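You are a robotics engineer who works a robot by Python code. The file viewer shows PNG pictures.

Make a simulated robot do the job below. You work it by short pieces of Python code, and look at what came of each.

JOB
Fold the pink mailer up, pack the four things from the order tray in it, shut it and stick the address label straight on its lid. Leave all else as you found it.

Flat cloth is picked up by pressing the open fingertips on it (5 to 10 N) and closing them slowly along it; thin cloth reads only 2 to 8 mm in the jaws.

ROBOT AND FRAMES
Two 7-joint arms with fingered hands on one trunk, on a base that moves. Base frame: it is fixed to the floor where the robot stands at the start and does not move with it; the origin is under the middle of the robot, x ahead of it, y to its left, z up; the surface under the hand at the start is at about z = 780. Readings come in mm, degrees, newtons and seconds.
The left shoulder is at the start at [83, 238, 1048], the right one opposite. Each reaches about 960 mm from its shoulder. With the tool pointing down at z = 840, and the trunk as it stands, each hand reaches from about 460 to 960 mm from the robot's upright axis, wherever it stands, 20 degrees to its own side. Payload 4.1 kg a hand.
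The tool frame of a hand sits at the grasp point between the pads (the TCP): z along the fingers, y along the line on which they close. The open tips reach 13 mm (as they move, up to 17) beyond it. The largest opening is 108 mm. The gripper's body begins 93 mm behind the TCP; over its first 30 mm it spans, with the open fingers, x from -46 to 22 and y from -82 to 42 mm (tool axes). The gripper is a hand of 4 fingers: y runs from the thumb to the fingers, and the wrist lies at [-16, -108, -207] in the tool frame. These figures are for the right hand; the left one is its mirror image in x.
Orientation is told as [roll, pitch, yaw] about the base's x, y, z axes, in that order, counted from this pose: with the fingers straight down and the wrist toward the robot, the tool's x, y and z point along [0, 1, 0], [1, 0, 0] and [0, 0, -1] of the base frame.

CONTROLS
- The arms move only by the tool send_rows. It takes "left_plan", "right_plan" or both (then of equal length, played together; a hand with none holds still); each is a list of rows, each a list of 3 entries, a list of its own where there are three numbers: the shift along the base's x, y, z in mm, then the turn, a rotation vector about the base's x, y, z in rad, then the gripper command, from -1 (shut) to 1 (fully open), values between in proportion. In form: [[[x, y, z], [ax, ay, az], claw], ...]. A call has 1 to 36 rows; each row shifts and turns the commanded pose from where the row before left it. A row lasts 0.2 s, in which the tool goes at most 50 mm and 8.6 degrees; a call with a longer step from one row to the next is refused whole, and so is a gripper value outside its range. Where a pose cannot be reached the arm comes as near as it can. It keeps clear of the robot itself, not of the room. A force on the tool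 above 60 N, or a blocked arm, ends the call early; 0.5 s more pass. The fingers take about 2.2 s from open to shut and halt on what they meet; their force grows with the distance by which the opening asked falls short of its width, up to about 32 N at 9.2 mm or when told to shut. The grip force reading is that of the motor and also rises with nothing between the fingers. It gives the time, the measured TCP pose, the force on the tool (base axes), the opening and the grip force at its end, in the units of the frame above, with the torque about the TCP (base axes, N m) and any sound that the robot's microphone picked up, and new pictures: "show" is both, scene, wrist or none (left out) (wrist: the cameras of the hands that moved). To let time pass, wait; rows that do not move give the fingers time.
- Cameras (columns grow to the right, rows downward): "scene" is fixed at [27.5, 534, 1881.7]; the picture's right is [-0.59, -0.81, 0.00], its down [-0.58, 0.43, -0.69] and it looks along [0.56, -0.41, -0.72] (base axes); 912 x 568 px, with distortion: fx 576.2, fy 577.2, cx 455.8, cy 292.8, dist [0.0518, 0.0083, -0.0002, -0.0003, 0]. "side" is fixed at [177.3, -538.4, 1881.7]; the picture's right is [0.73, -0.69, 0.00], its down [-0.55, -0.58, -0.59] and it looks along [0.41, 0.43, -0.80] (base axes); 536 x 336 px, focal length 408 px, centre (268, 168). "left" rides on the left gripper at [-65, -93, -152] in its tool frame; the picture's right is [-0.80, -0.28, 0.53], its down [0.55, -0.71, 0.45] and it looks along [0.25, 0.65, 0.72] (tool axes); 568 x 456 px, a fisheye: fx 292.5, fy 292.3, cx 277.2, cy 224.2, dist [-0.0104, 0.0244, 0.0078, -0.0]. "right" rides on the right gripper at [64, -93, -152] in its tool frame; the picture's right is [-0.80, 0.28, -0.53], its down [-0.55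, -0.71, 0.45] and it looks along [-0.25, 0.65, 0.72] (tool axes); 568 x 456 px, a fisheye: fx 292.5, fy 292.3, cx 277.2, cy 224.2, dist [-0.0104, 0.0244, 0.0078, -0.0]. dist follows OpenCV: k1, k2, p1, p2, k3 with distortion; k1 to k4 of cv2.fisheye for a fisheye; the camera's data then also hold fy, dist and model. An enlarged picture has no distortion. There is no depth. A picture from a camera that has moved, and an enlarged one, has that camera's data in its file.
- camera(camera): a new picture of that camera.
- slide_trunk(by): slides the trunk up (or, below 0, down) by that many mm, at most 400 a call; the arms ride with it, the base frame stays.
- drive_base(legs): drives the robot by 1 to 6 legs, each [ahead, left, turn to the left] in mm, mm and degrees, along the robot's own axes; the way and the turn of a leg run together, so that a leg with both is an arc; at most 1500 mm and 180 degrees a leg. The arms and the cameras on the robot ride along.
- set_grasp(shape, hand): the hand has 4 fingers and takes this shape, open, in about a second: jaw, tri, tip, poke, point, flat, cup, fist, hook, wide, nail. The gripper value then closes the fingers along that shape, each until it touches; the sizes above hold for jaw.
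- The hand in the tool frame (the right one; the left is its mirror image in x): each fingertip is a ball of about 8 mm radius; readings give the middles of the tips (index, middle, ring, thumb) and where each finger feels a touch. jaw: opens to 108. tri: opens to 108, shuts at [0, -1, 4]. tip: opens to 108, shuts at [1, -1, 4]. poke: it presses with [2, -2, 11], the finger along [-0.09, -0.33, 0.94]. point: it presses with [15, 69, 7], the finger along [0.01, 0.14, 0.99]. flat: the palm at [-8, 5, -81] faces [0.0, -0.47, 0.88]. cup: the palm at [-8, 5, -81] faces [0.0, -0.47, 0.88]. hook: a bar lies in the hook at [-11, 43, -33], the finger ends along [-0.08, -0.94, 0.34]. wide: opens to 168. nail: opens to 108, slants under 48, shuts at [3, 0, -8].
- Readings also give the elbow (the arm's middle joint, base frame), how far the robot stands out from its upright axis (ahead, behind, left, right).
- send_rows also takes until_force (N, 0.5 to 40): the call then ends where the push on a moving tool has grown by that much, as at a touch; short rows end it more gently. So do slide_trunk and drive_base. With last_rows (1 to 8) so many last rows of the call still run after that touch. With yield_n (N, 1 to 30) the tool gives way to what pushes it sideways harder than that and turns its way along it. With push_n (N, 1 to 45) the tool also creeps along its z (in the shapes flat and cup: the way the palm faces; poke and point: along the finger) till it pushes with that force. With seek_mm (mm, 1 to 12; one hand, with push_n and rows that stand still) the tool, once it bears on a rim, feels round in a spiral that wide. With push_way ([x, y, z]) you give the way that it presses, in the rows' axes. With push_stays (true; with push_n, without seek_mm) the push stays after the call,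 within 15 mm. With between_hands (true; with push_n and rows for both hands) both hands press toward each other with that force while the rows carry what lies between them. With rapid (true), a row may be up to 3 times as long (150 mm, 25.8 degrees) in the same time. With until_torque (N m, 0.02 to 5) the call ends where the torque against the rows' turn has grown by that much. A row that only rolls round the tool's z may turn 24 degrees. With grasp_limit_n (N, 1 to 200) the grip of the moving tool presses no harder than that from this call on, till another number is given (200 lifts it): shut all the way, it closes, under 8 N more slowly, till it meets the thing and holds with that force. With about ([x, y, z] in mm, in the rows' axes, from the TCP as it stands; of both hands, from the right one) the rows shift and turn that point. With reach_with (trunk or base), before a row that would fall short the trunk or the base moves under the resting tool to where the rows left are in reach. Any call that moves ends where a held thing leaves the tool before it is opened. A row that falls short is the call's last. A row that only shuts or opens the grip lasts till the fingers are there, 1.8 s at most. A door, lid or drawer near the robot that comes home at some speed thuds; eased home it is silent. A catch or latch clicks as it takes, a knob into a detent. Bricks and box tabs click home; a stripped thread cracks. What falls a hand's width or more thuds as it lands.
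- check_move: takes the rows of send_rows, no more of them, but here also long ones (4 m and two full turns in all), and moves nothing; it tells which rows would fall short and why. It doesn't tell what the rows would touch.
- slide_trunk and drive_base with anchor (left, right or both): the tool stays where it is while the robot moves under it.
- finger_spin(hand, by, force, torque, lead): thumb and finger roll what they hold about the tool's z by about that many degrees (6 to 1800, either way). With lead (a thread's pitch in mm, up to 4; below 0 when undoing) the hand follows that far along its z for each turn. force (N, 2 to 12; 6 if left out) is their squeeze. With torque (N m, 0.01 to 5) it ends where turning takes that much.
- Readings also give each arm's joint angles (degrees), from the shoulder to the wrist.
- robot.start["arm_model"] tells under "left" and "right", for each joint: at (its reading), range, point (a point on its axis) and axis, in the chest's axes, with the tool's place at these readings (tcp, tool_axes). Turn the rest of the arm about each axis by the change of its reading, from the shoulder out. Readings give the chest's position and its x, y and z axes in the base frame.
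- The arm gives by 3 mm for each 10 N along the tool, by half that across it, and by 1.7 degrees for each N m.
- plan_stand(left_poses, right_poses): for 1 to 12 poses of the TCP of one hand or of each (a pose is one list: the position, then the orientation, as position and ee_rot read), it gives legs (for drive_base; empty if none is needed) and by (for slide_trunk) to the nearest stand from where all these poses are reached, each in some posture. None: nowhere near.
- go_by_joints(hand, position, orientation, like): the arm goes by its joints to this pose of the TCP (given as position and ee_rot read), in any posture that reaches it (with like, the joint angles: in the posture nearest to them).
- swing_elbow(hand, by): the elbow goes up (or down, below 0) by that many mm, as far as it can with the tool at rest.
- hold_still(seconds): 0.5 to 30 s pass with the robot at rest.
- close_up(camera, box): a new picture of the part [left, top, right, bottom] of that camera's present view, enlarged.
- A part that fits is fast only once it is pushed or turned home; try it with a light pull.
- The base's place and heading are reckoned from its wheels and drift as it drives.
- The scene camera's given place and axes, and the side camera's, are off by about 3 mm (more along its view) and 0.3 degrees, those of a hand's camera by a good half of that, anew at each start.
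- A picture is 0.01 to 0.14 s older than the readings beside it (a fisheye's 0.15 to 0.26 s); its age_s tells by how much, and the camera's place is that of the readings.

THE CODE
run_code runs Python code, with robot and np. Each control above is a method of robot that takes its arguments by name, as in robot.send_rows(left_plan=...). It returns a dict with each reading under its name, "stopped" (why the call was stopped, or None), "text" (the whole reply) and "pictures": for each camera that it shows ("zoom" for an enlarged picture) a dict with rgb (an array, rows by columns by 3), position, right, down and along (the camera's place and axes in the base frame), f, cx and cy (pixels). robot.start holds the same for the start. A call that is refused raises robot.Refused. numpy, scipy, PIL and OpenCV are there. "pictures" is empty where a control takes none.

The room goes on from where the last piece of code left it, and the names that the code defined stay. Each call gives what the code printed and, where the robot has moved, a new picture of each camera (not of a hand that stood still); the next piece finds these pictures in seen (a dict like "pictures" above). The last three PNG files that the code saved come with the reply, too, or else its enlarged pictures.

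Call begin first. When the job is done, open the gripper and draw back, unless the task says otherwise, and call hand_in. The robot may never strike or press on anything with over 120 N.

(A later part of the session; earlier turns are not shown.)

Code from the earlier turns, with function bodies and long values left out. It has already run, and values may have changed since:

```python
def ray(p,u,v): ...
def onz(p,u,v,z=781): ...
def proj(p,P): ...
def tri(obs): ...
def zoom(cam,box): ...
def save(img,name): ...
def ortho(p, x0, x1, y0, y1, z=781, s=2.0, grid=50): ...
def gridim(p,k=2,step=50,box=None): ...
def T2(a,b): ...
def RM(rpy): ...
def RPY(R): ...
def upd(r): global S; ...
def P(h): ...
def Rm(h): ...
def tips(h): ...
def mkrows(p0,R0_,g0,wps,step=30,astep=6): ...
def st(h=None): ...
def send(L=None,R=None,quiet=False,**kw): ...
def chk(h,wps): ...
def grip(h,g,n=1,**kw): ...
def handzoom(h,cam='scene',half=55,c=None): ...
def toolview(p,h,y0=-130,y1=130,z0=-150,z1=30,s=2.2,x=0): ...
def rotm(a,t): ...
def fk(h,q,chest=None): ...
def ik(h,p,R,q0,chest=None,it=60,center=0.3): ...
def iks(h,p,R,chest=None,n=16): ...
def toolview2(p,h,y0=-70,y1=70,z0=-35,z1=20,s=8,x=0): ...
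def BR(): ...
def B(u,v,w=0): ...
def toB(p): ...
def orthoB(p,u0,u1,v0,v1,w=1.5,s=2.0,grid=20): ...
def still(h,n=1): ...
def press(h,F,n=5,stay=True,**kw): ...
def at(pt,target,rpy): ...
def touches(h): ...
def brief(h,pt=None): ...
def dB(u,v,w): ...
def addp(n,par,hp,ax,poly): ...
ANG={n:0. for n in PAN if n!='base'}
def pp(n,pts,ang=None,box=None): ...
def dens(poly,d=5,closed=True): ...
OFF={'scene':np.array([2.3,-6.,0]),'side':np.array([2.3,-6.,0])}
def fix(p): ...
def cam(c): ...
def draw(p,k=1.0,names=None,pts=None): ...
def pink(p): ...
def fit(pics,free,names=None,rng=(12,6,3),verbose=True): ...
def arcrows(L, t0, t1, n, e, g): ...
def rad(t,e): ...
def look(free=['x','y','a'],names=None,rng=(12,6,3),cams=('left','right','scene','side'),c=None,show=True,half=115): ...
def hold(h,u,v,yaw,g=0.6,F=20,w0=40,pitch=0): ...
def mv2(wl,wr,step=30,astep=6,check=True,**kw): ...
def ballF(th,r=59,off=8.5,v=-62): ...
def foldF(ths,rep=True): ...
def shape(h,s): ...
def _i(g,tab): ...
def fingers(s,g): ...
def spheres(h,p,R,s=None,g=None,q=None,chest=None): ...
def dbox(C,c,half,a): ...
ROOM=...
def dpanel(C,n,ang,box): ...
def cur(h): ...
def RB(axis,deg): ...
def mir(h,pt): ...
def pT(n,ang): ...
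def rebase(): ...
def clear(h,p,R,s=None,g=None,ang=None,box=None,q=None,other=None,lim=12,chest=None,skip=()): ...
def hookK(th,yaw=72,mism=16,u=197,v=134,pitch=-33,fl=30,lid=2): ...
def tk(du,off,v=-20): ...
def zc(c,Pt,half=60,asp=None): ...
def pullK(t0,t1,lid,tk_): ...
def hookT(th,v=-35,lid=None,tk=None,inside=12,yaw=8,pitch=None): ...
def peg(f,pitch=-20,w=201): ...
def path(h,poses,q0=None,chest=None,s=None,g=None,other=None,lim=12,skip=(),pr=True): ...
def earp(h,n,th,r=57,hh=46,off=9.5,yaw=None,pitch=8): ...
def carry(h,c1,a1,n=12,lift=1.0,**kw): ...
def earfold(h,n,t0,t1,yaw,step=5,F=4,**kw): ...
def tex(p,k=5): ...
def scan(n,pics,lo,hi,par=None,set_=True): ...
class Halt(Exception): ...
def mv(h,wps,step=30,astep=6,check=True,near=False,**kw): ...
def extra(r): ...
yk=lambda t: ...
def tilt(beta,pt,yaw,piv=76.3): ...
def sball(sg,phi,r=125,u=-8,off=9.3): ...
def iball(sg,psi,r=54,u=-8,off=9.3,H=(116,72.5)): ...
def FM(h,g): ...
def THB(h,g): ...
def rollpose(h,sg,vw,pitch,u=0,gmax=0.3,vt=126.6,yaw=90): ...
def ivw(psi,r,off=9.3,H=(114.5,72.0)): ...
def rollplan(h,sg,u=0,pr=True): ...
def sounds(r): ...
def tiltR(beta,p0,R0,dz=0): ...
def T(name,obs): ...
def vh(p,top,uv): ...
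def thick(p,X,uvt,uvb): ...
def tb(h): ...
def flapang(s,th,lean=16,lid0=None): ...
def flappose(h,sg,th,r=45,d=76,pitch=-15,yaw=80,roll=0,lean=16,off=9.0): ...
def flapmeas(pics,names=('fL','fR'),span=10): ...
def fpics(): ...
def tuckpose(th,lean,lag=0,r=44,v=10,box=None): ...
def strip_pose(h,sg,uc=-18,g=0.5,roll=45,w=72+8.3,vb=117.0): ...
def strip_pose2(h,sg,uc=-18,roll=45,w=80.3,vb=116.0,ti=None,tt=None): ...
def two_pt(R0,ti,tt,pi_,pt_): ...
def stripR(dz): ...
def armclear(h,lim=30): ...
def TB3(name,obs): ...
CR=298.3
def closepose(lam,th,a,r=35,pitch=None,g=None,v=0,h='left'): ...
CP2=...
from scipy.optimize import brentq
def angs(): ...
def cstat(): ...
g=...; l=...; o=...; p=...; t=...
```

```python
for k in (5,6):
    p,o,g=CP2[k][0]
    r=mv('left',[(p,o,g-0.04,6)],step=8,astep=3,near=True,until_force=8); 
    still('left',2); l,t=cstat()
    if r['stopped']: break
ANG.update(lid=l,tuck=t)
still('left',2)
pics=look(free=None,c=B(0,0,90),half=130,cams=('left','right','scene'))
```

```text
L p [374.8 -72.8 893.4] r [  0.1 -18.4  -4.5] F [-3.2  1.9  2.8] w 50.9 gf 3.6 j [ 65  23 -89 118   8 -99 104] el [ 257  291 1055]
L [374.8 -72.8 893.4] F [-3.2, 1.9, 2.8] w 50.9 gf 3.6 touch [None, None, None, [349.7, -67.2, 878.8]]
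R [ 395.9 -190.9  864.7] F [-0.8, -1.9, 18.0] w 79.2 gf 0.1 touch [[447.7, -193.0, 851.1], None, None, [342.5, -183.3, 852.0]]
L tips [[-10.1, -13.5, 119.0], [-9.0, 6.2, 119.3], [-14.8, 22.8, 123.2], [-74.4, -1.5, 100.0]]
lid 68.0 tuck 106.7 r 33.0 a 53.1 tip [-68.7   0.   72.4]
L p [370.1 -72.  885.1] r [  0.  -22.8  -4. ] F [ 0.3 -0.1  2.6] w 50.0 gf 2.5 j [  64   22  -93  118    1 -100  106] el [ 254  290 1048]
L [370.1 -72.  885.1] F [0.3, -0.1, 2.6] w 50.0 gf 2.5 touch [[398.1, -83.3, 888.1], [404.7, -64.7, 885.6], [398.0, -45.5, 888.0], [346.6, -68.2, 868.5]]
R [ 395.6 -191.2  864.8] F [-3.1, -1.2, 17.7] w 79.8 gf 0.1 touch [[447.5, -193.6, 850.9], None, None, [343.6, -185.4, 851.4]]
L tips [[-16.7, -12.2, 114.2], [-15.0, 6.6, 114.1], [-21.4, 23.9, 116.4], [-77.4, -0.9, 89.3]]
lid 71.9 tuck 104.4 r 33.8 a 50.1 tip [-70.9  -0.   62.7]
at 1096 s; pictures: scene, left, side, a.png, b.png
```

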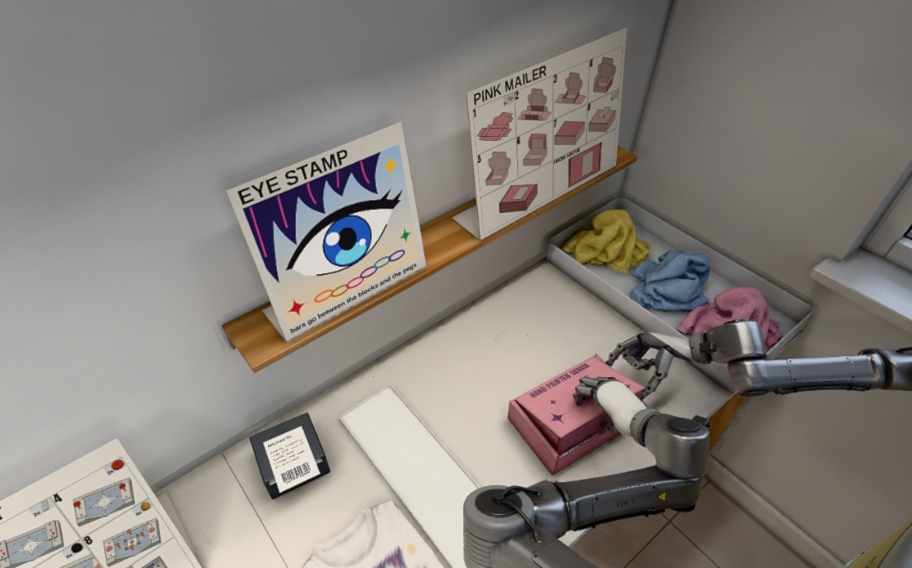

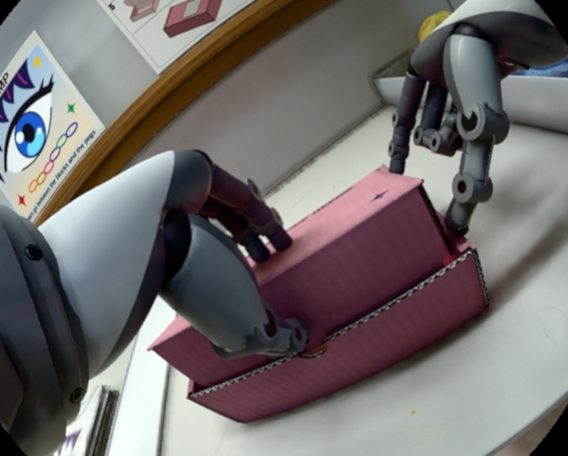

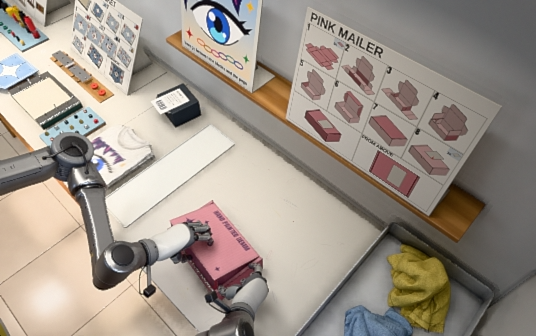

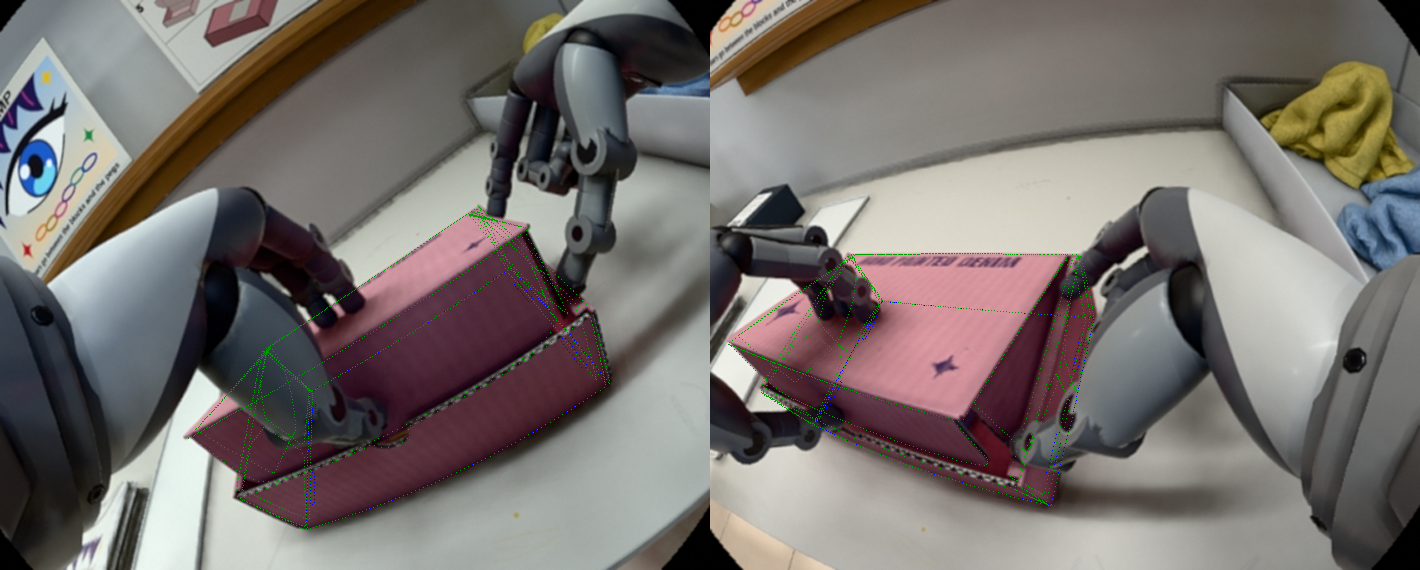

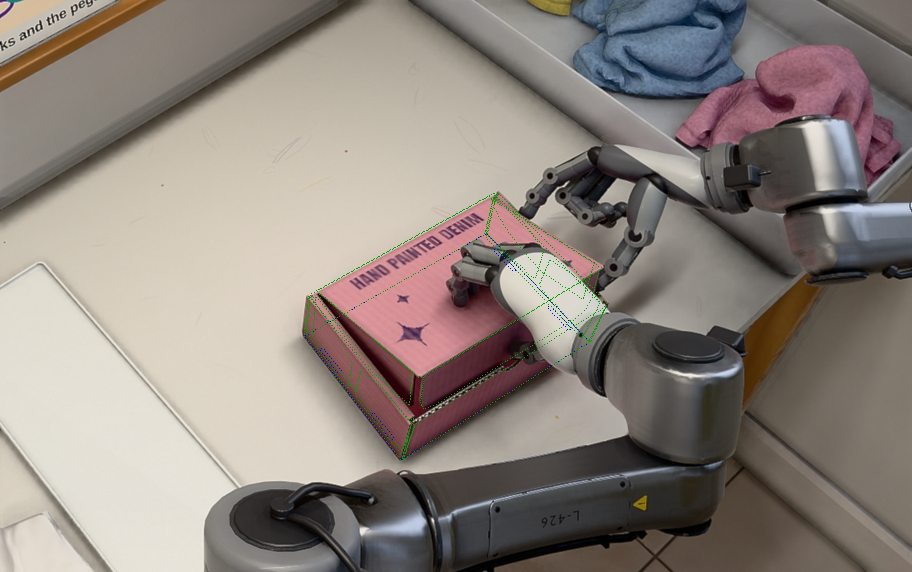

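```python
w1=closepose(74,100,51,pitch=-19,g=0.15); w2=closepose(77,95,50,pitch=-15,g=0.6)
for (p,o,g),an in (w1,w2):
    path('left',[(p,o,dict(ANG,**an))],g=g,other=cur('right')); print(toB(p+RM(o)@THB('left',g)),toB(p+RM(o)@FM('left',g)))
for (p,o,g),an in (w1,w2):
    r=mv('left',[(p,o,g,6)],step=8,astep=3,near=True,until_force=8); 
    still('left',2); l,t=cstat()
    if r['stopped']: break
ANG.update(lid=l,tuck=95)
still('left',2)
pics=look(free=None,c=B(0,0,90),half=130,cams=('left','right','scene'))
```

```text
0 OK  15 [ 41  13 -70 114 -12 -99  76] indexT/lid:-0 midT/lid:-0 ringT/lid:4 thumbT/tuck:10
[-90.2  -0.   86.4] [-15.8   5.6 109.9]
0 OK  12 [  51   19  -79  118    0 -102   90] indexT/lid:-0 midT/lid:-0 ringT/lid:4
[-117.6   -0.    80.8] [-18.7   4.2 105.2]
L p [364.4 -72.4 881. ] r [  0.  -19.3  -4.4] F [0.1 0.7 3.4] w 63.2 gf 0.0 j [  64   23  -91  119    5 -100  105] el [ 254  292 1045]
L [364.4 -72.4 881. ] F [0.1, 0.7, 3.4] w 63.2 gf 0.0 touch [None, [406.2, -66.2, 881.0], None, None]
R [ 395.9 -191.   864.6] F [0.0, -1.5, 17.1] w 78.4 gf 0.0 touch [[447.6, -193.2, 851.0], None, None, [342.9, -184.3, 851.3]]
L tips [[-12.4, -13.4, 110.9], [-13.8, 6.4, 110.8], [-15.3, 22.0, 114.1], [-87.7, -0.4, 85.6]]
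lid 73.2 tuck 89.0 r 38.4 a 52.5 tip [-86.3   0.   62.5]
L p [347.7 -73.2 877.2] r [ -0.2 -15.1  -4.3] F [-0.8  0.5  3.2] w 90.2 gf 0.0 j [  63   22  -90  120    9 -101  105] el [ 250  290 1044]
L [347.7 -73.2 877.2] F [-0.8, 0.5, 3.2] w 90.2 gf 0.0 touch [[398.4, -86.2, 880.7], [403.5, -67.3, 879.5], None, None]
R [ 395.9 -191.1  864.9] F [-0.1, -1.4, 17.8] w 81.7 gf 0.0 touch [[447.6, -193.1, 850.9], None, None, [342.1, -183.6, 851.7]]
L tips [[-15.8, -15.6, 107.8], [-16.3, 3.8, 107.5], [-19.9, 21.4, 110.8], [-117.5, -0.4, 80.9]]
lid 75.4 tuck 58.2 r 58.3 a 51.5 tip [-112.6    0.    73.3]
at 1100 s; pictures: scene, left, side, a.png, b.png
```

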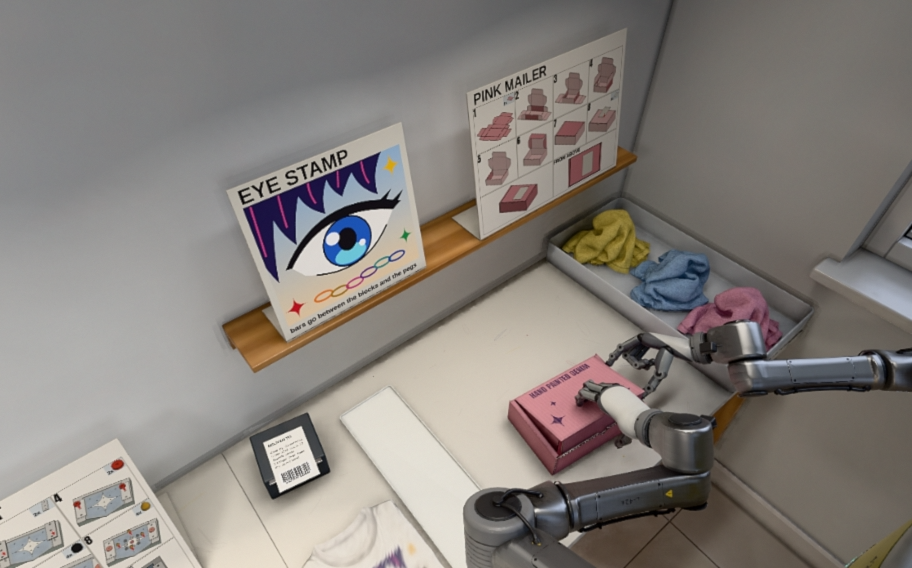

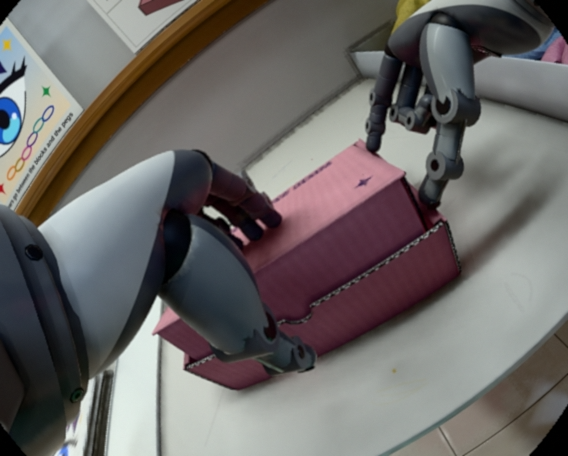

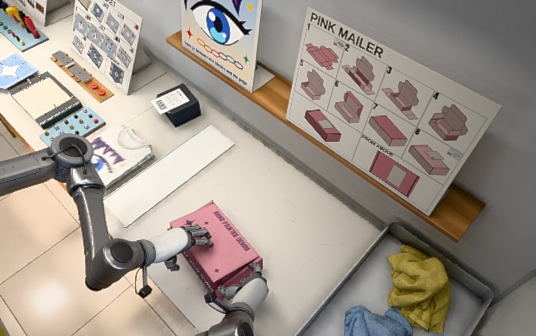

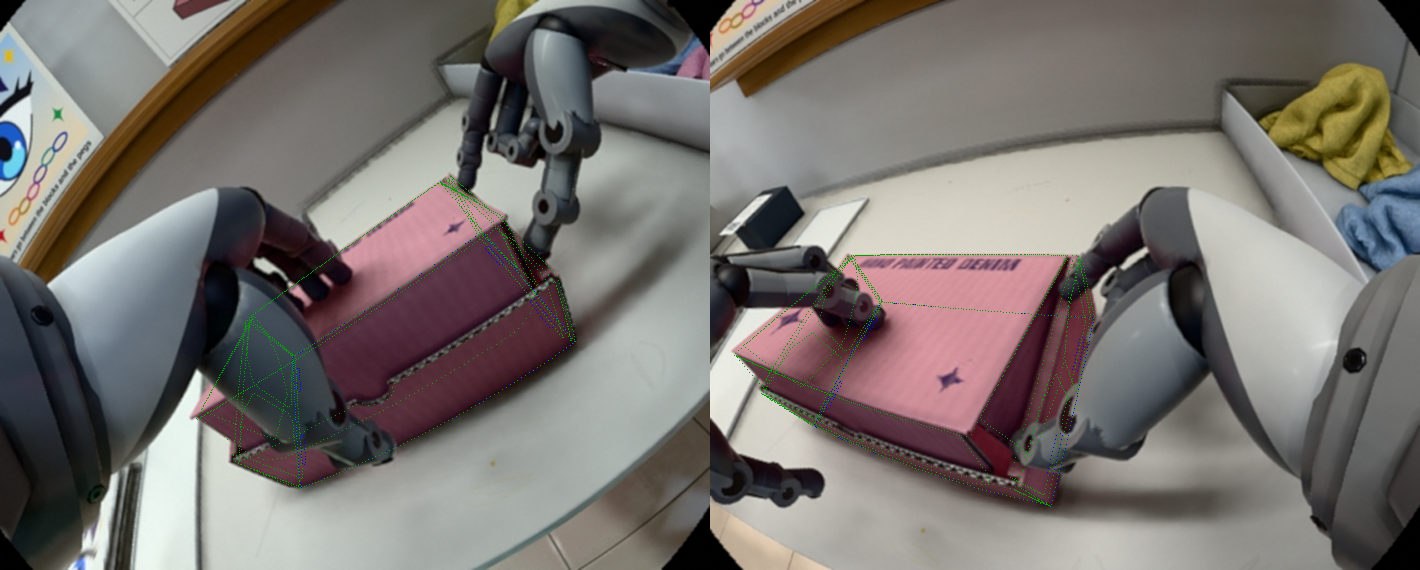

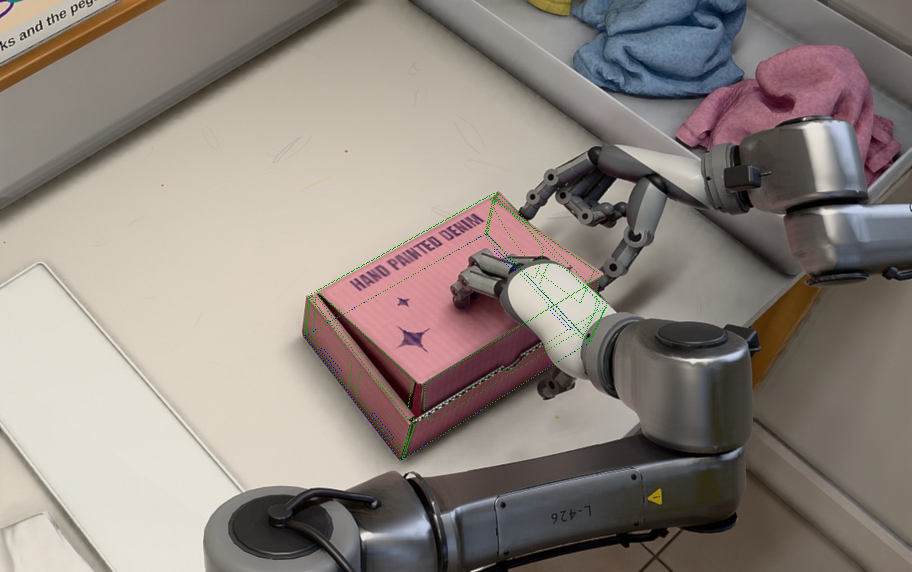

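```python
p0=P('right').copy()
r=mv('right',[(p0+np.array(dB(0,-2,10)),None,None,2),(p0+np.array(dB(0,-30,35)),None,None,3)],near=True)
cstat()
for lam in (82,87):
    (p,o,g),an=closepose(lam,90,48,pitch=-12,g=0.6)
    r=mv('left',[(p,o,g,4)],step=8,astep=3,near=True,until_force=8); sounds(r)
    still('left',2); l,t=cstat()
    if r['stopped']: break
ANG.update(lid=l,tuck=90)
still('left',2)
pics=look(free=None,c=B(0,0,70),half=130,cams=('left','right','scene'))
```

```text
R p [ 393.7 -219.4  891.8] r [44.9  3.2 -7.8] F [0.  0.1 0. ] w 81.7 gf 0.0 j [ 20  68 -42 126  36 -36  93] el [   9 -578 1055]
L [347.6 -74.8 876.1] F [2.0, -0.3, 1.9] w 87.9 gf 0.0 touch [[394.0, -86.2, 878.2], [400.7, -68.8, 876.9], None, None]
R [ 393.7 -219.4  891.8] F [0.0, 0.1, 0.0] w 81.7 gf 0.0 touch []
L tips [[-19.4, -16.3, 105.3], [-19.4, 1.7, 105.7], [-19.8, 19.7, 109.6], [-117.5, -1.9, 79.9]]
lid 77.0 tuck 54.9 r 55.6 a 49.2 tip [-114.9   -0.    70.4]
L p [342.8 -70.9 870.1] r [  0.  -12.   -4.5] F [ 0.1 -0.2  1.4] w 87.2 gf 0.0 j [  62   23  -88  121   12 -101  104] el [ 250  295 1040]
L [342.8 -70.9 870.1] F [0.1, -0.2, 1.4] w 87.2 gf 0.0 touch [None, [396.1, -63.6, 867.8], None, None]
R [ 393.7 -219.2  891.4] F [-0.2, 0.4, 0.1] w 81.7 gf 0.1 touch []
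L tips [[-23.4, -13.0, 96.5], [-24.4, 5.1, 96.3], [-24.2, 23.1, 101.1], [-123.4, 1.7, 76.5]]
lid 82.5 tuck nan r nan a 47.1 tip [nan nan nan]
L p [341.6 -72.6 862.1] r [  0.  -12.   -4.5] F [ 0.  -0.4  1.5] w 87.6 gf 0.0 j [  62   22  -89  120   11 -100  104] el [ 249  291 1035]
L [341.6 -72.6 862.1] F [0.0, -0.4, 1.5] w 87.6 gf 0.0 touch [None, [396.1, -65.9, 860.2], None, None]
R [ 393.7 -219.3  891.3] F [-0.9, 0.3, -0.4] w 81.7 gf 0.1 touch []
L tips [[-24.5, -14.8, 88.5], [-24.8, 3.0, 88.8], [-25.3, 21.3, 93.1], [-124.5, -0.1, 68.5]]
lid 86.7 tuck nan r nan a 48.3 tip [nan nan nan]
at 1104 s; pictures: scene, right, left, side, a.png, b.png
```

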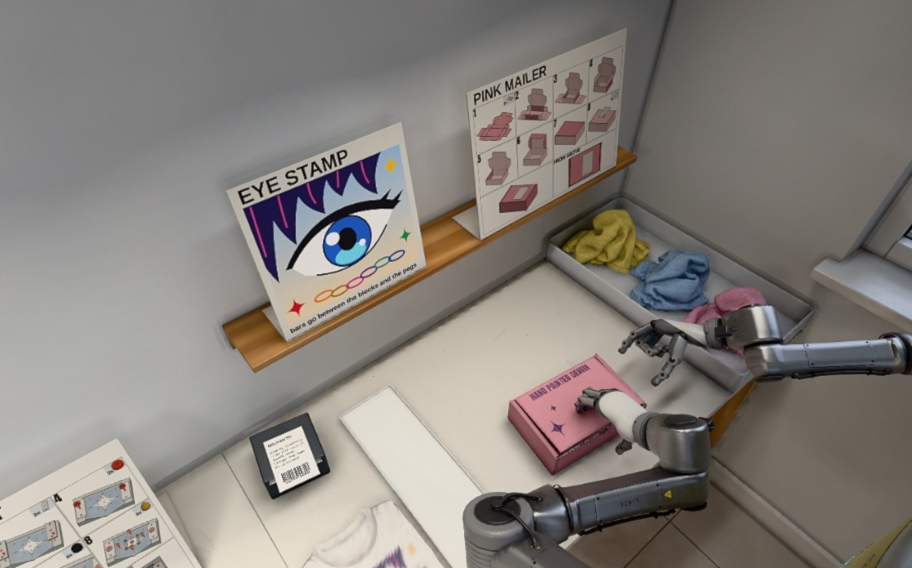

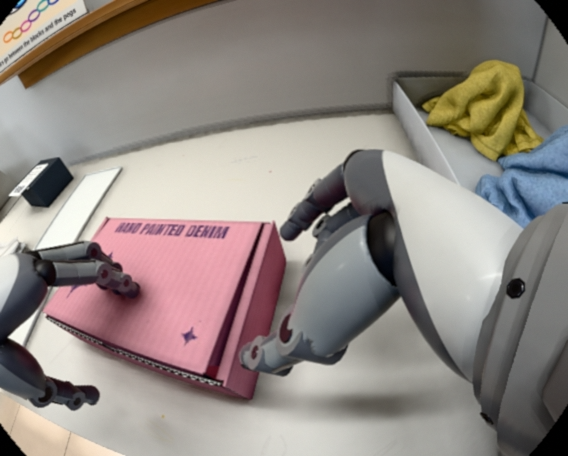

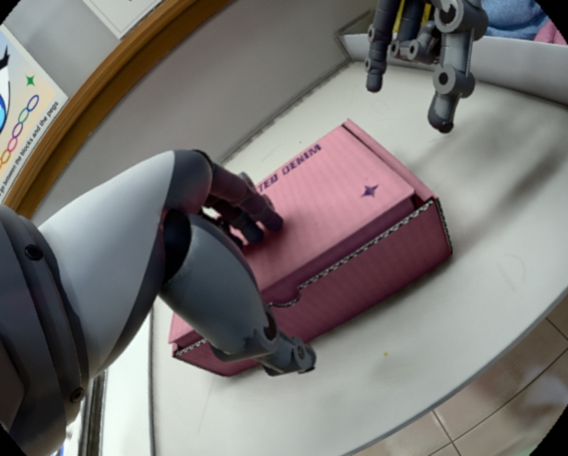

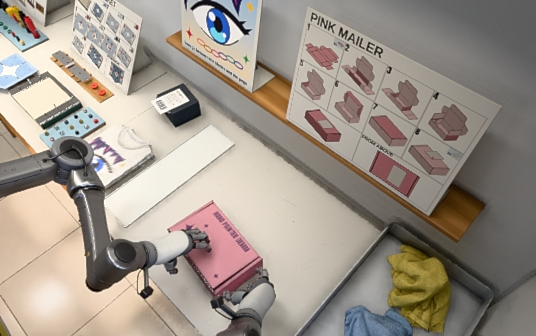

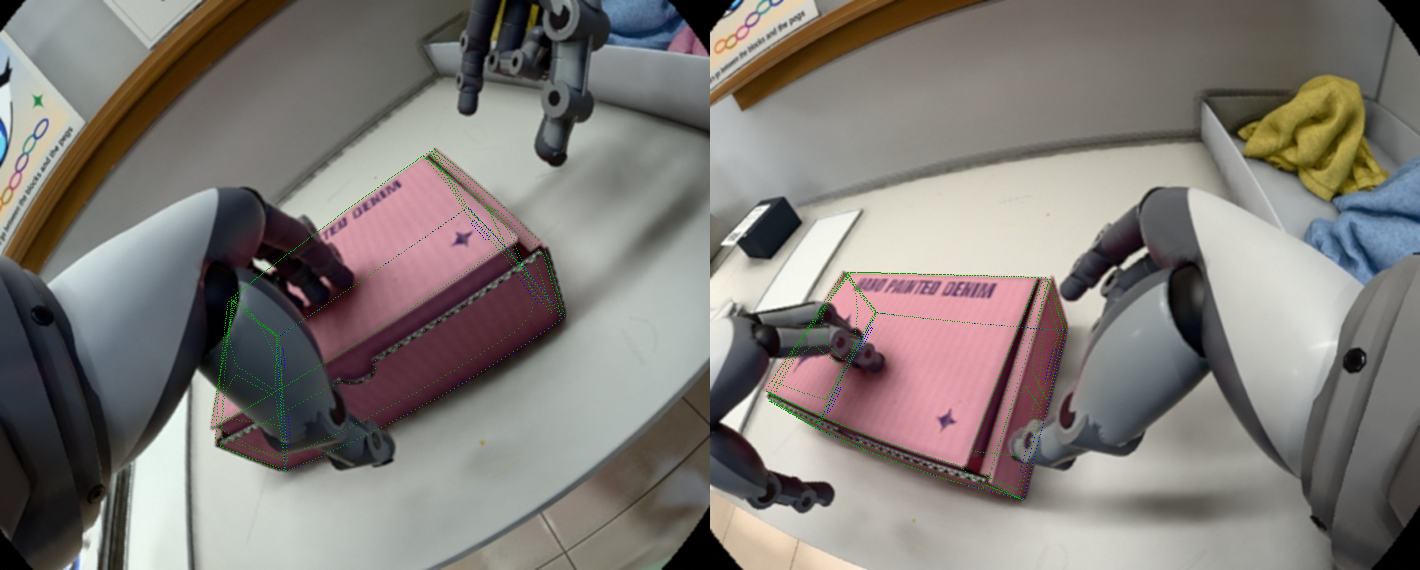

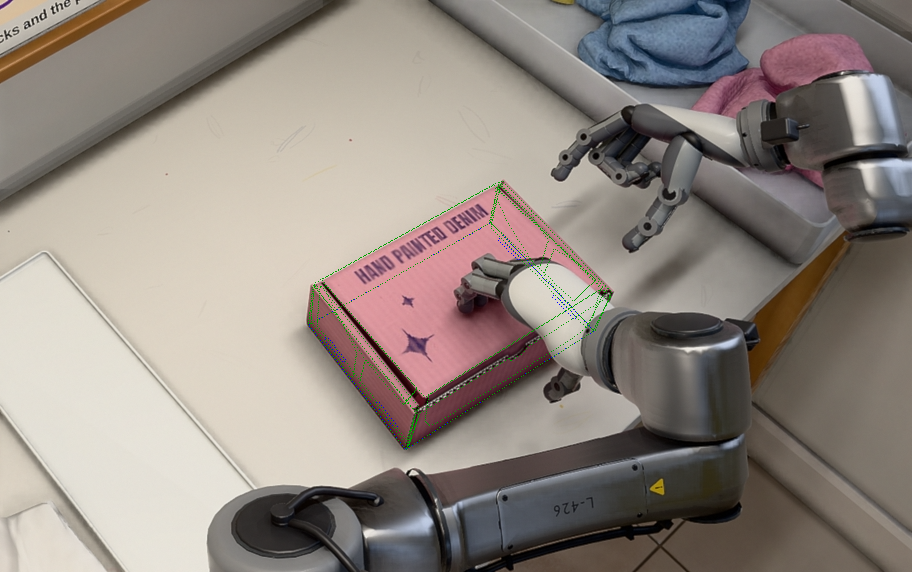

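```python
for lam in (90,92,93.5):
    (p,o,g),an=closepose(lam,90,48,pitch=-12,g=0.6)
    r=mv('left',[(p,o,g,3)],step=8,astep=3,near=True,until_force=6); sounds(r); print(r['text'][:300] if r['stopped'] else '')
    r2=still('left',2); l,t=cstat()
    if r['stopped']: break
ANG.update(lid=l,tuck=90)
still('left',2)
pics=look(free=None,c=B(0,0,70),half=130,cams=('left','right','scene'))
```

```text
L p [339.3 -72.2 856.3] r [  0.  -12.   -4.6] F [ 0.9 -1.   2.1] w 88.4 gf 0.0 j [  61   22  -90  120   10 -100  104] el [ 245  294 1029]

L [339.3 -72.2 856.3] F [0.9, -1.0, 2.1] w 88.4 gf 0.0 touch [None, [393.8, -65.6, 853.4], None, None]
R [ 393.7 -219.3  891.3] F [-0.1, -0.1, 0.8] w 81.7 gf 0.0 touch []
L tips [[-26.8, -14.7, 82.7], [-27.2, 2.3, 82.2], [-27.6, 21.4, 87.3], [-126.8, 0.2, 62.7]]
lid 90.2 tuck nan r nan a 46.9 tip [nan nan nan]
L p [339.6 -69.1 853.5] r [  0.1 -12.   -4.2] F [ 0.6 -0.1  0.7] w 87.8 gf 0.0 j [  61   22  -90  120   10 -100  105] el [ 245  294 1028]

L [339.6 -69.1 853.5] F [0.6, -0.1, 0.7] w 87.8 gf 0.0 touch [None, [392.8, -62.2, 851.7], None, None]
R [ 393.7 -219.2  891.2] F [0.4, 0.0, 0.2] w 81.7 gf 0.0 touch []
L tips [[-26.7, -11.2, 79.9], [-27.1, 7.0, 80.2], [-27.7, 24.9, 84.6], [-126.8, 3.0, 59.9]]
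lid 91.5 tuck nan r nan a 47.1 tip [nan nan nan]
L p [339.3 -73.  849.9] r [  0.1 -12.1  -3.9] F [-0.3  1.4  3.4] w 87.1 gf 0.1 j [  61   22  -91  119   10 -100  106] el [ 247  288 1030]

L [339.3 -73.  849.9] F [-0.3, 1.4, 3.4] w 87.1 gf 0.1 touch [None, [392.6, -66.4, 847.9], None, None]
R [ 393.6 -219.3  891.4] F [-0.2, 0.9, -0.1] w 81.7 gf 0.1 touch []
L tips [[-26.7, -14.8, 76.4], [-28.0, 5.0, 76.6], [-27.9, 21.3, 81.1], [-126.8, -1.2, 56.2]]
lid 93.4 tuck nan r nan a 46.5 tip [nan nan nan]
at 1107 s; pictures: scene, left, side, a.png, b.png
```

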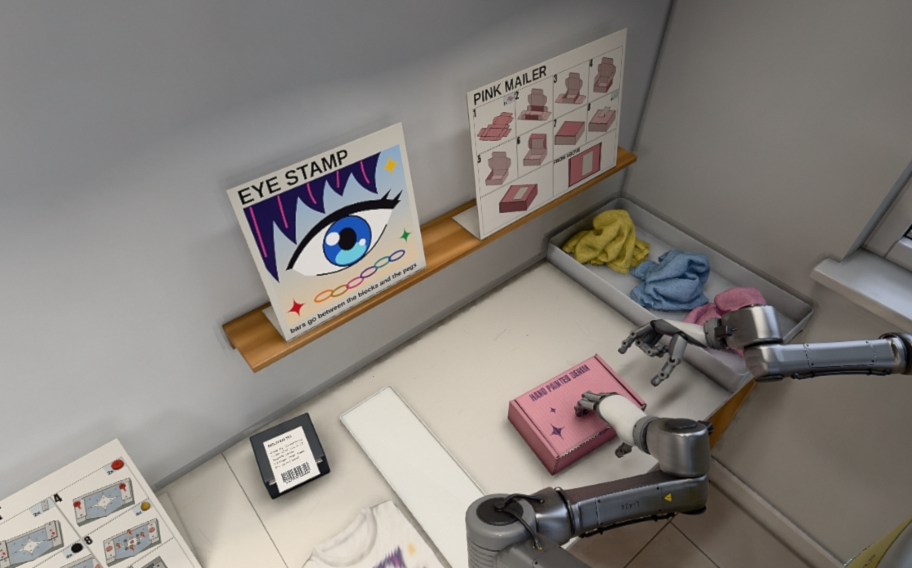

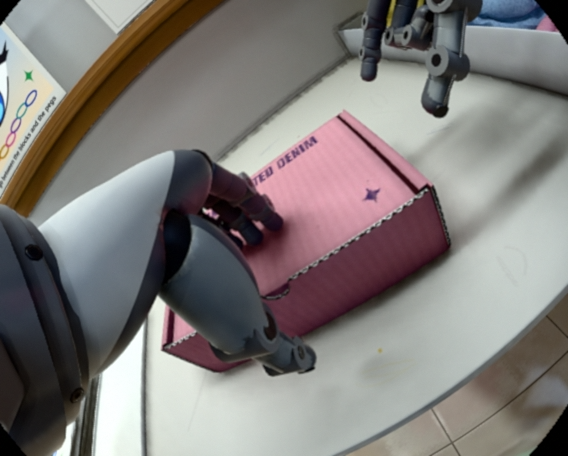

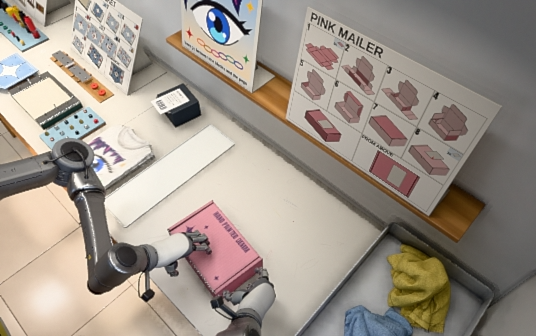

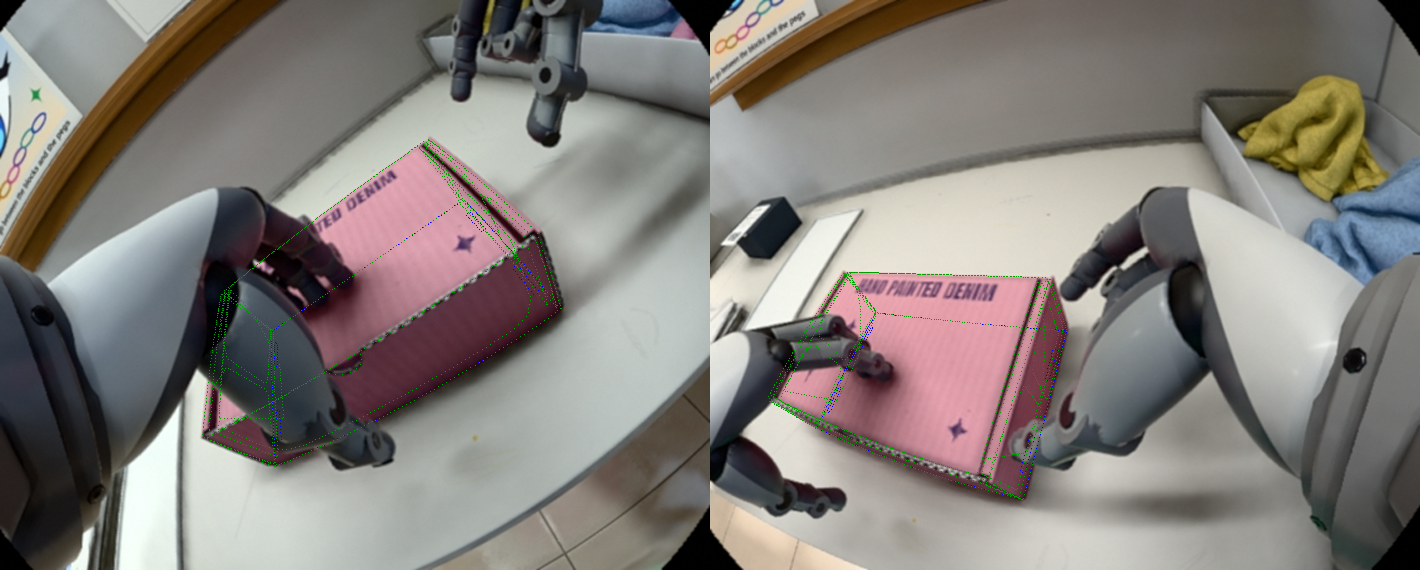

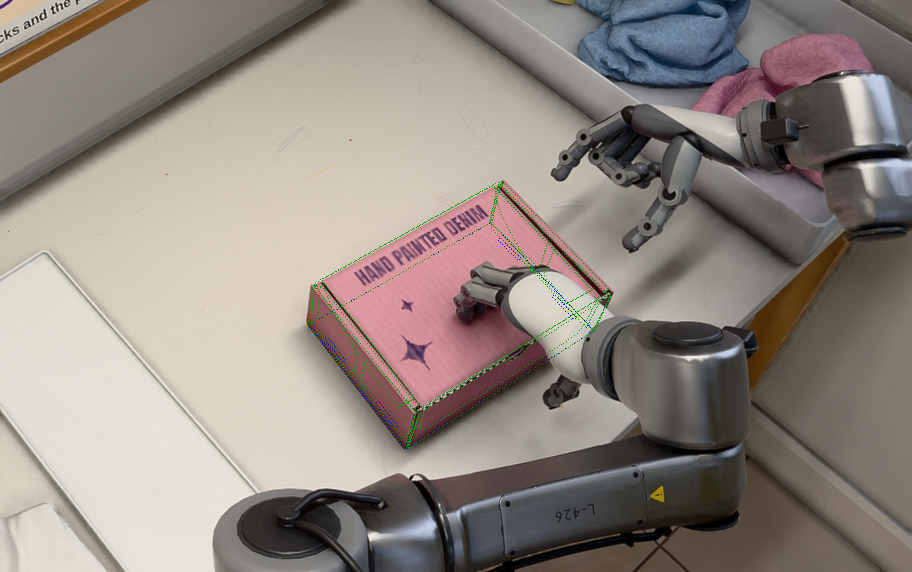

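```python
print(r['text'][:600])
p0=P('left').copy()
for dz in (4,8,14,24):
    r=mv('left',[(p0+[0,0,dz],None,None,2)],near=True,quiet=True); sounds(r)
    r2=still('left',3); tb('left'); print(np.round(toB(tips('left')[1]),1))
pics=look(free=None,c=B(0,0,70),half=90,cams=('left','right','scene'),show=False)
save(np.hstack([zc('left',B(-70,-50,60),110)['rgb']]),'a.png'); save(zc('right',B(-40,-60,60),130)['rgb'],'b.png'); save(pics['scene']['rgb'],'c.png')
```

```text
time: 1107.3
left_position: [339.3, -73.0, 849.9]
left_ee_rot: [0.1, -12.1, -3.9]
left_contact_force: [-0.3, 1.4, 3.4]
left_wrist_torque: [0.02, -0.23, 0.08]
left_gripper_width: 87.1
left_grip_force: 0.1
left_shape: jaw
left_fingertips: [[-8.3, 51.1, 4.3], [11.5, 50.0, 3.9], [27.8, 51.2, -0.4], [6.2, -50.9, 3.1]]
left_touch: [-, [10.2, 51.1, 13.0], -, -]
left_joint angles: [61.3, 21.6, -90.6, 118.9, 9.6, -100.1, 105.5]
left_elbow: [247.1, 288.2, 1029.8]
right_position: [393.6, -219.3, 891.4]
right_ee_rot: [44.9, 3.2, -7.8]
right_contact_force: [-0.2, 0.9, -0.1]
right_wrist_torque: [-0.04, 0.01
L [339.1 -73.2 851.9] F [0.2, 0.6, -0.4] w 88.1 gf 0.1 touch []
[-28.2   1.8  77.5]
L [339.3 -73.9 858.4] F [0.1, 0.1, -0.1] w 88.1 gf 0.0 touch []
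[-28.    2.3  83.8]
L [341.  -72.8 863.6] F [0.4, -0.7, -0.3] w 88.1 gf 0.1 touch []
[-26.4   3.5  89. ]
L [337.9 -73.4 873.6] F [0.0, -0.7, -0.2] w 88.1 gf 0.1 touch []
[-29.5   2.7  98.9]
at 1111 s; pictures: scene, left, side, a.png, b.png, c.png
```

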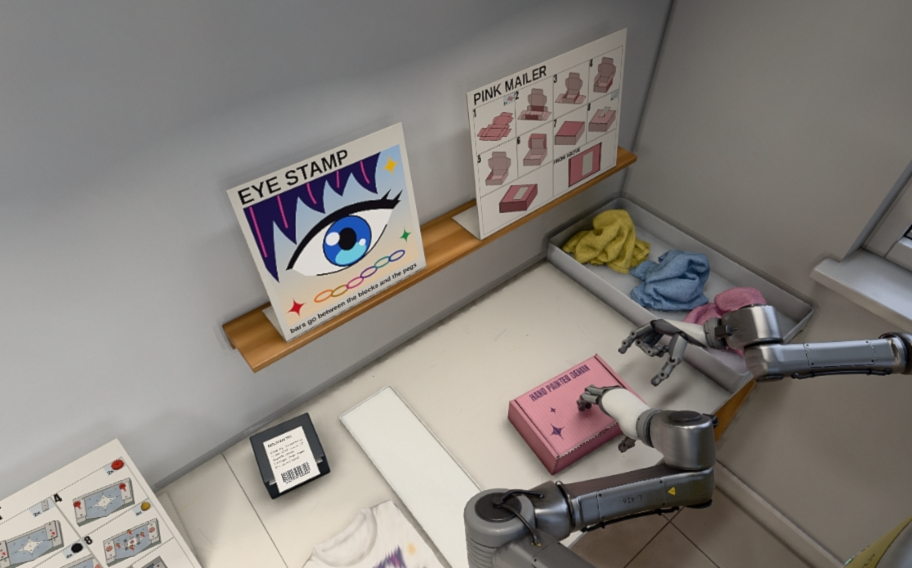

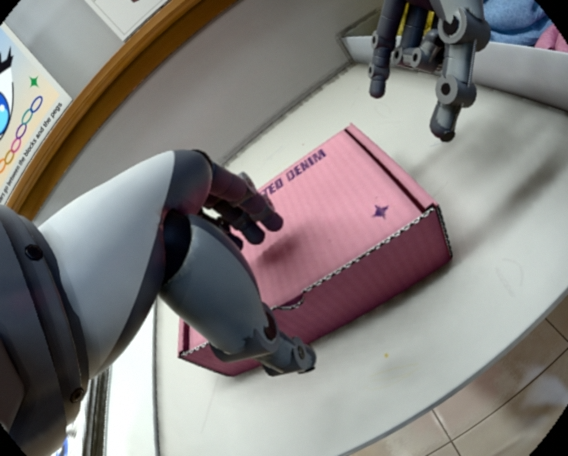

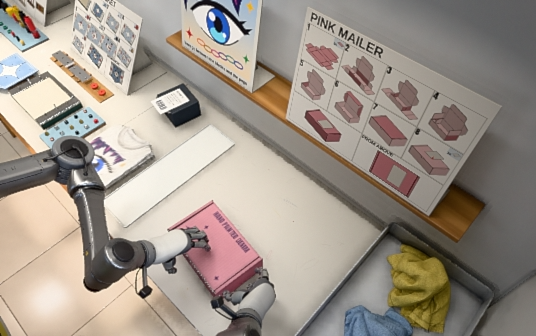

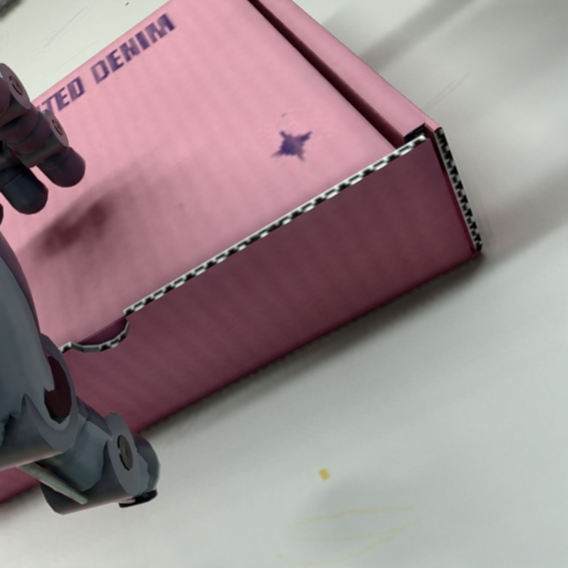

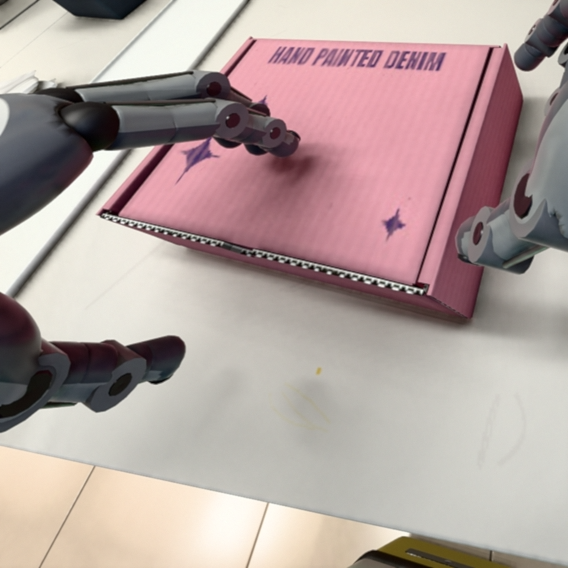

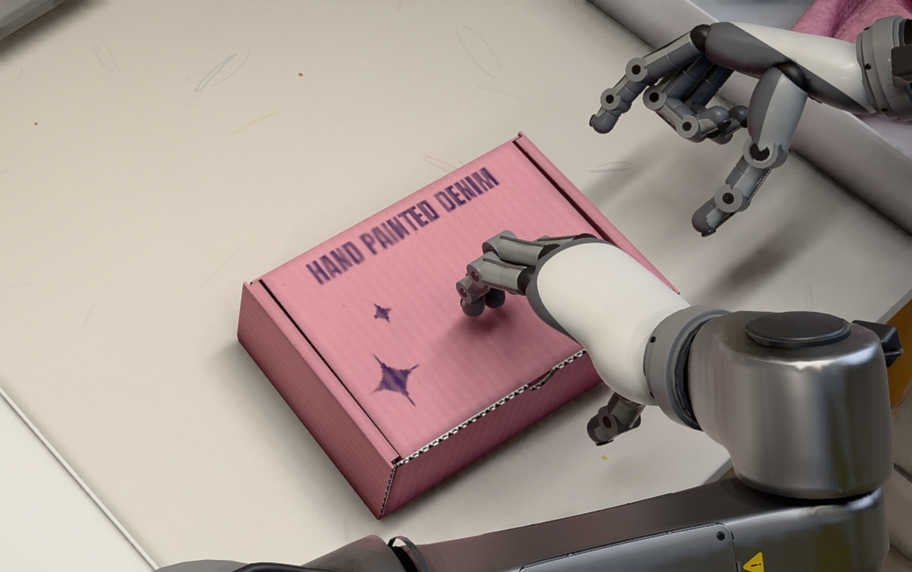

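```python
r=mv('left',[(P('left')+[10,0,60],[0,0,-4.4],0.6)],near=True,quiet=True)
LC=np.array([654,465,853.])
a=zc('scene',LC,35); b=zc('side',LC,25)
print(a['rgb'].shape,b['rgb'].shape)
save(a['rgb'],'a.png'); save(b['rgb'],'b.png')
c=zoom('side',[350,100,480,215]); save(c['rgb'],'c.png')
print(ROOM)
```

```text
(572, 912, 3) (336, 536, 3)
{'table': ([545, -6, 755], [294, 1500, 25], 3.6), 'bin': ([556, -532, 818], [295, 155, 40], 2.5), 'cloth': ([556, -545, 840], [270, 120, 75], 2.5), 'tray': ([498, 259, 783.5], [231, 68, 4], 2.9), 'items': ([580, 262, 787], [110, 55, 8], 2.7), 'shelf': ([780, -36, 1245], [62, 500, 165], 3.1), 'wall': ([915, 0, 1200], [100, 2000, 800], 3.1), 'printer': ([690, 455, 818], [65, 58, 38], -6), 'shirt': ([390, 445, 800], [125, 115, 25], 3)}
at 1112 s; pictures: scene, left, side, a.png, b.png, c.png
```

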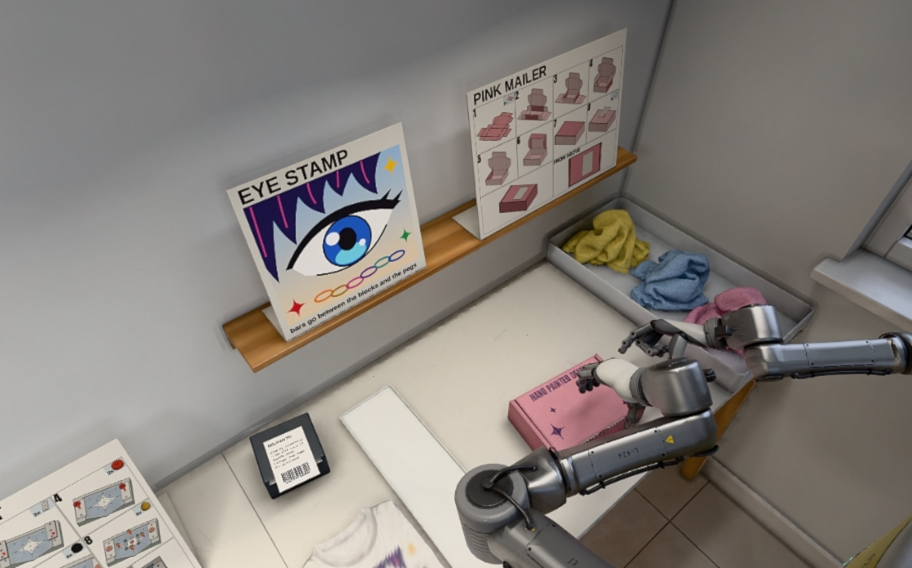

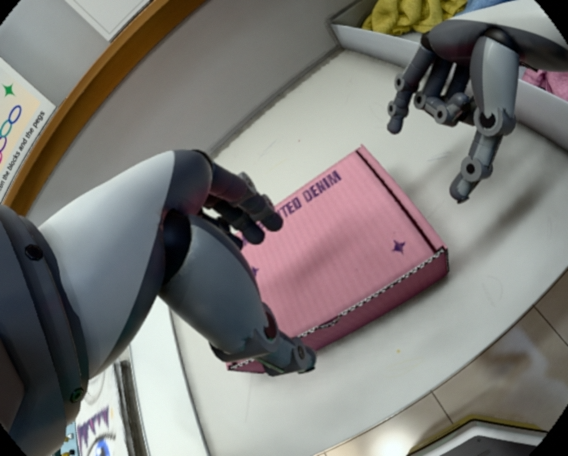

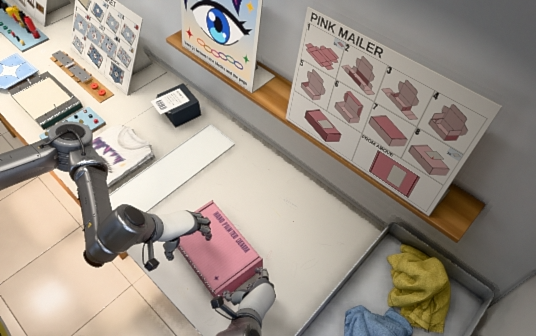

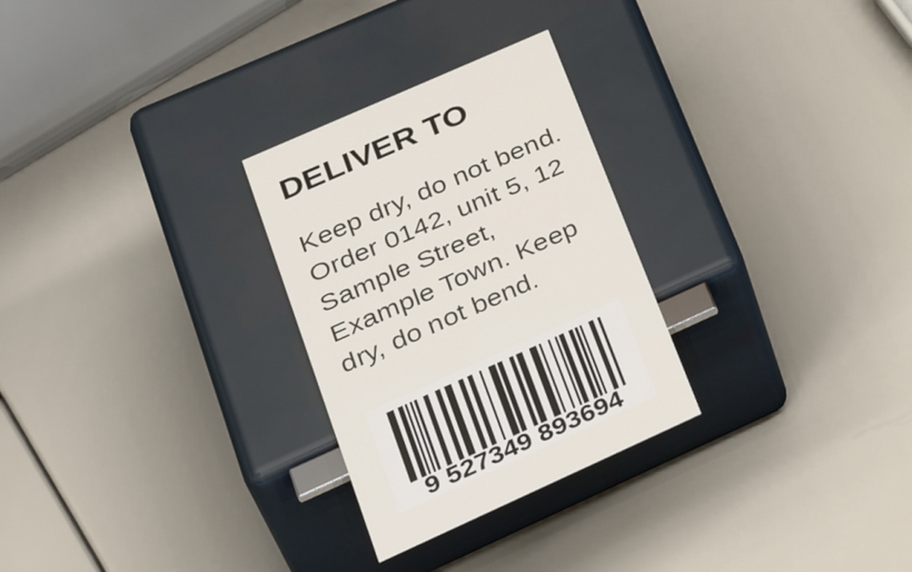

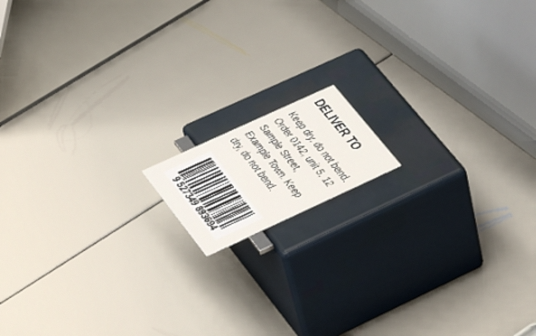

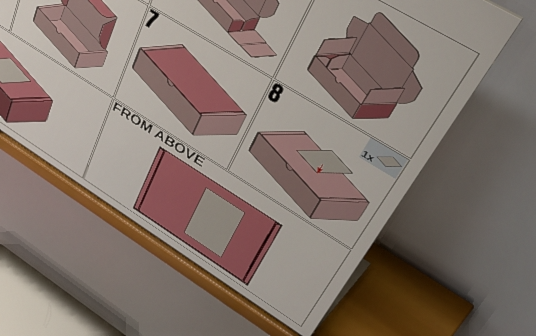

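```python
for nm,(s1,s2) in {'FL':((379,562),(142,170)),'FR':((701,413),(205,256)),'BR':((549,30),(401,166)),'BL':((242,160),(333,85)),
                   'barL':((301,501),(175,143)),'barR':((717,311),(262,252)),'topFR':((738,264),(281,251)),'topFL':((250,478),(184,126)),'topBL':((133,113),(358,50))}.items():
    T(nm,[(a,*s1),(b,*s2)])
am=robot.start['arm_model']['left']
print([ (j['range']) for j in (am['joints'] if 'joints' in am else am)] if not isinstance(am,dict) or 'joints' in am else am)
print(OFF)
```

```text
FL [601.6 508.2 856.7] [0.9 0.9]
FR [590.2 433.1 857.1] [0.4 0.4]
BR [703.3 417.  856.3] [0.5 0.5]
BL [714.1 492.2 856.6] [0.4 0.4]
barL [627.2 516.4 853.7] [0.8 0.8]
barR [613.8 418.  853.6] [1.1 1.1]
topFR [619.9 408.8 856.9] [1.2 1.2]
topFL [638.3 523.5 854.4] [0.3 0.3]
topBL [742.6 508.3 854.2] [0.2 0.2]
{'at': [37.48, 82.26, 2.58, 132.19, 82.69, -98.82, 51.67], 'range': [[-66.0, 170.0], [-23.0, 147.0], [-147.0, 147.0], [2.0, 144.0], [-164.0, 164.0], [-115.0, 115.0], [-172.0, 172.0]], 'point': [[66.2, 164.4, 0.7], [79.4, 236.6, 5.2], [108.9, 347.5, -0.5], [201.8, 600.8, 5.8], [265.8, 537.8, 69.8], [395.1, 404.1, 211.4], [428.4, 404.1, 167.7]], 'axis': [[0.0011, -0.955, -0.2967], [0.7914, -0.1805, 0.584], [-0.2566, -0.9652, 0.0494], [0.5898, -0.1969, -0.7832], [-0.3949, 0.7756, -0.4924], [-0.6236, -0.6199, -0.4763], [-0.6061, -0.0014, 0.7954]], 'slides': [False, False, False, False, False, False, False], 'tcp': [504.4, 388.2, 5.0], 'tool_axes': [[-0.0006, 1.0, 0.0013], [1.0, 0.0006, 0.0054], [0.0054, 0.0013, -1.0]]}
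{'scene': array([ 1.7, -7.5,  0. ]), 'side': array([ 3.8, -2.6,  0. ])}
at 1112 s; pictures: none, as the robot has not moved
```

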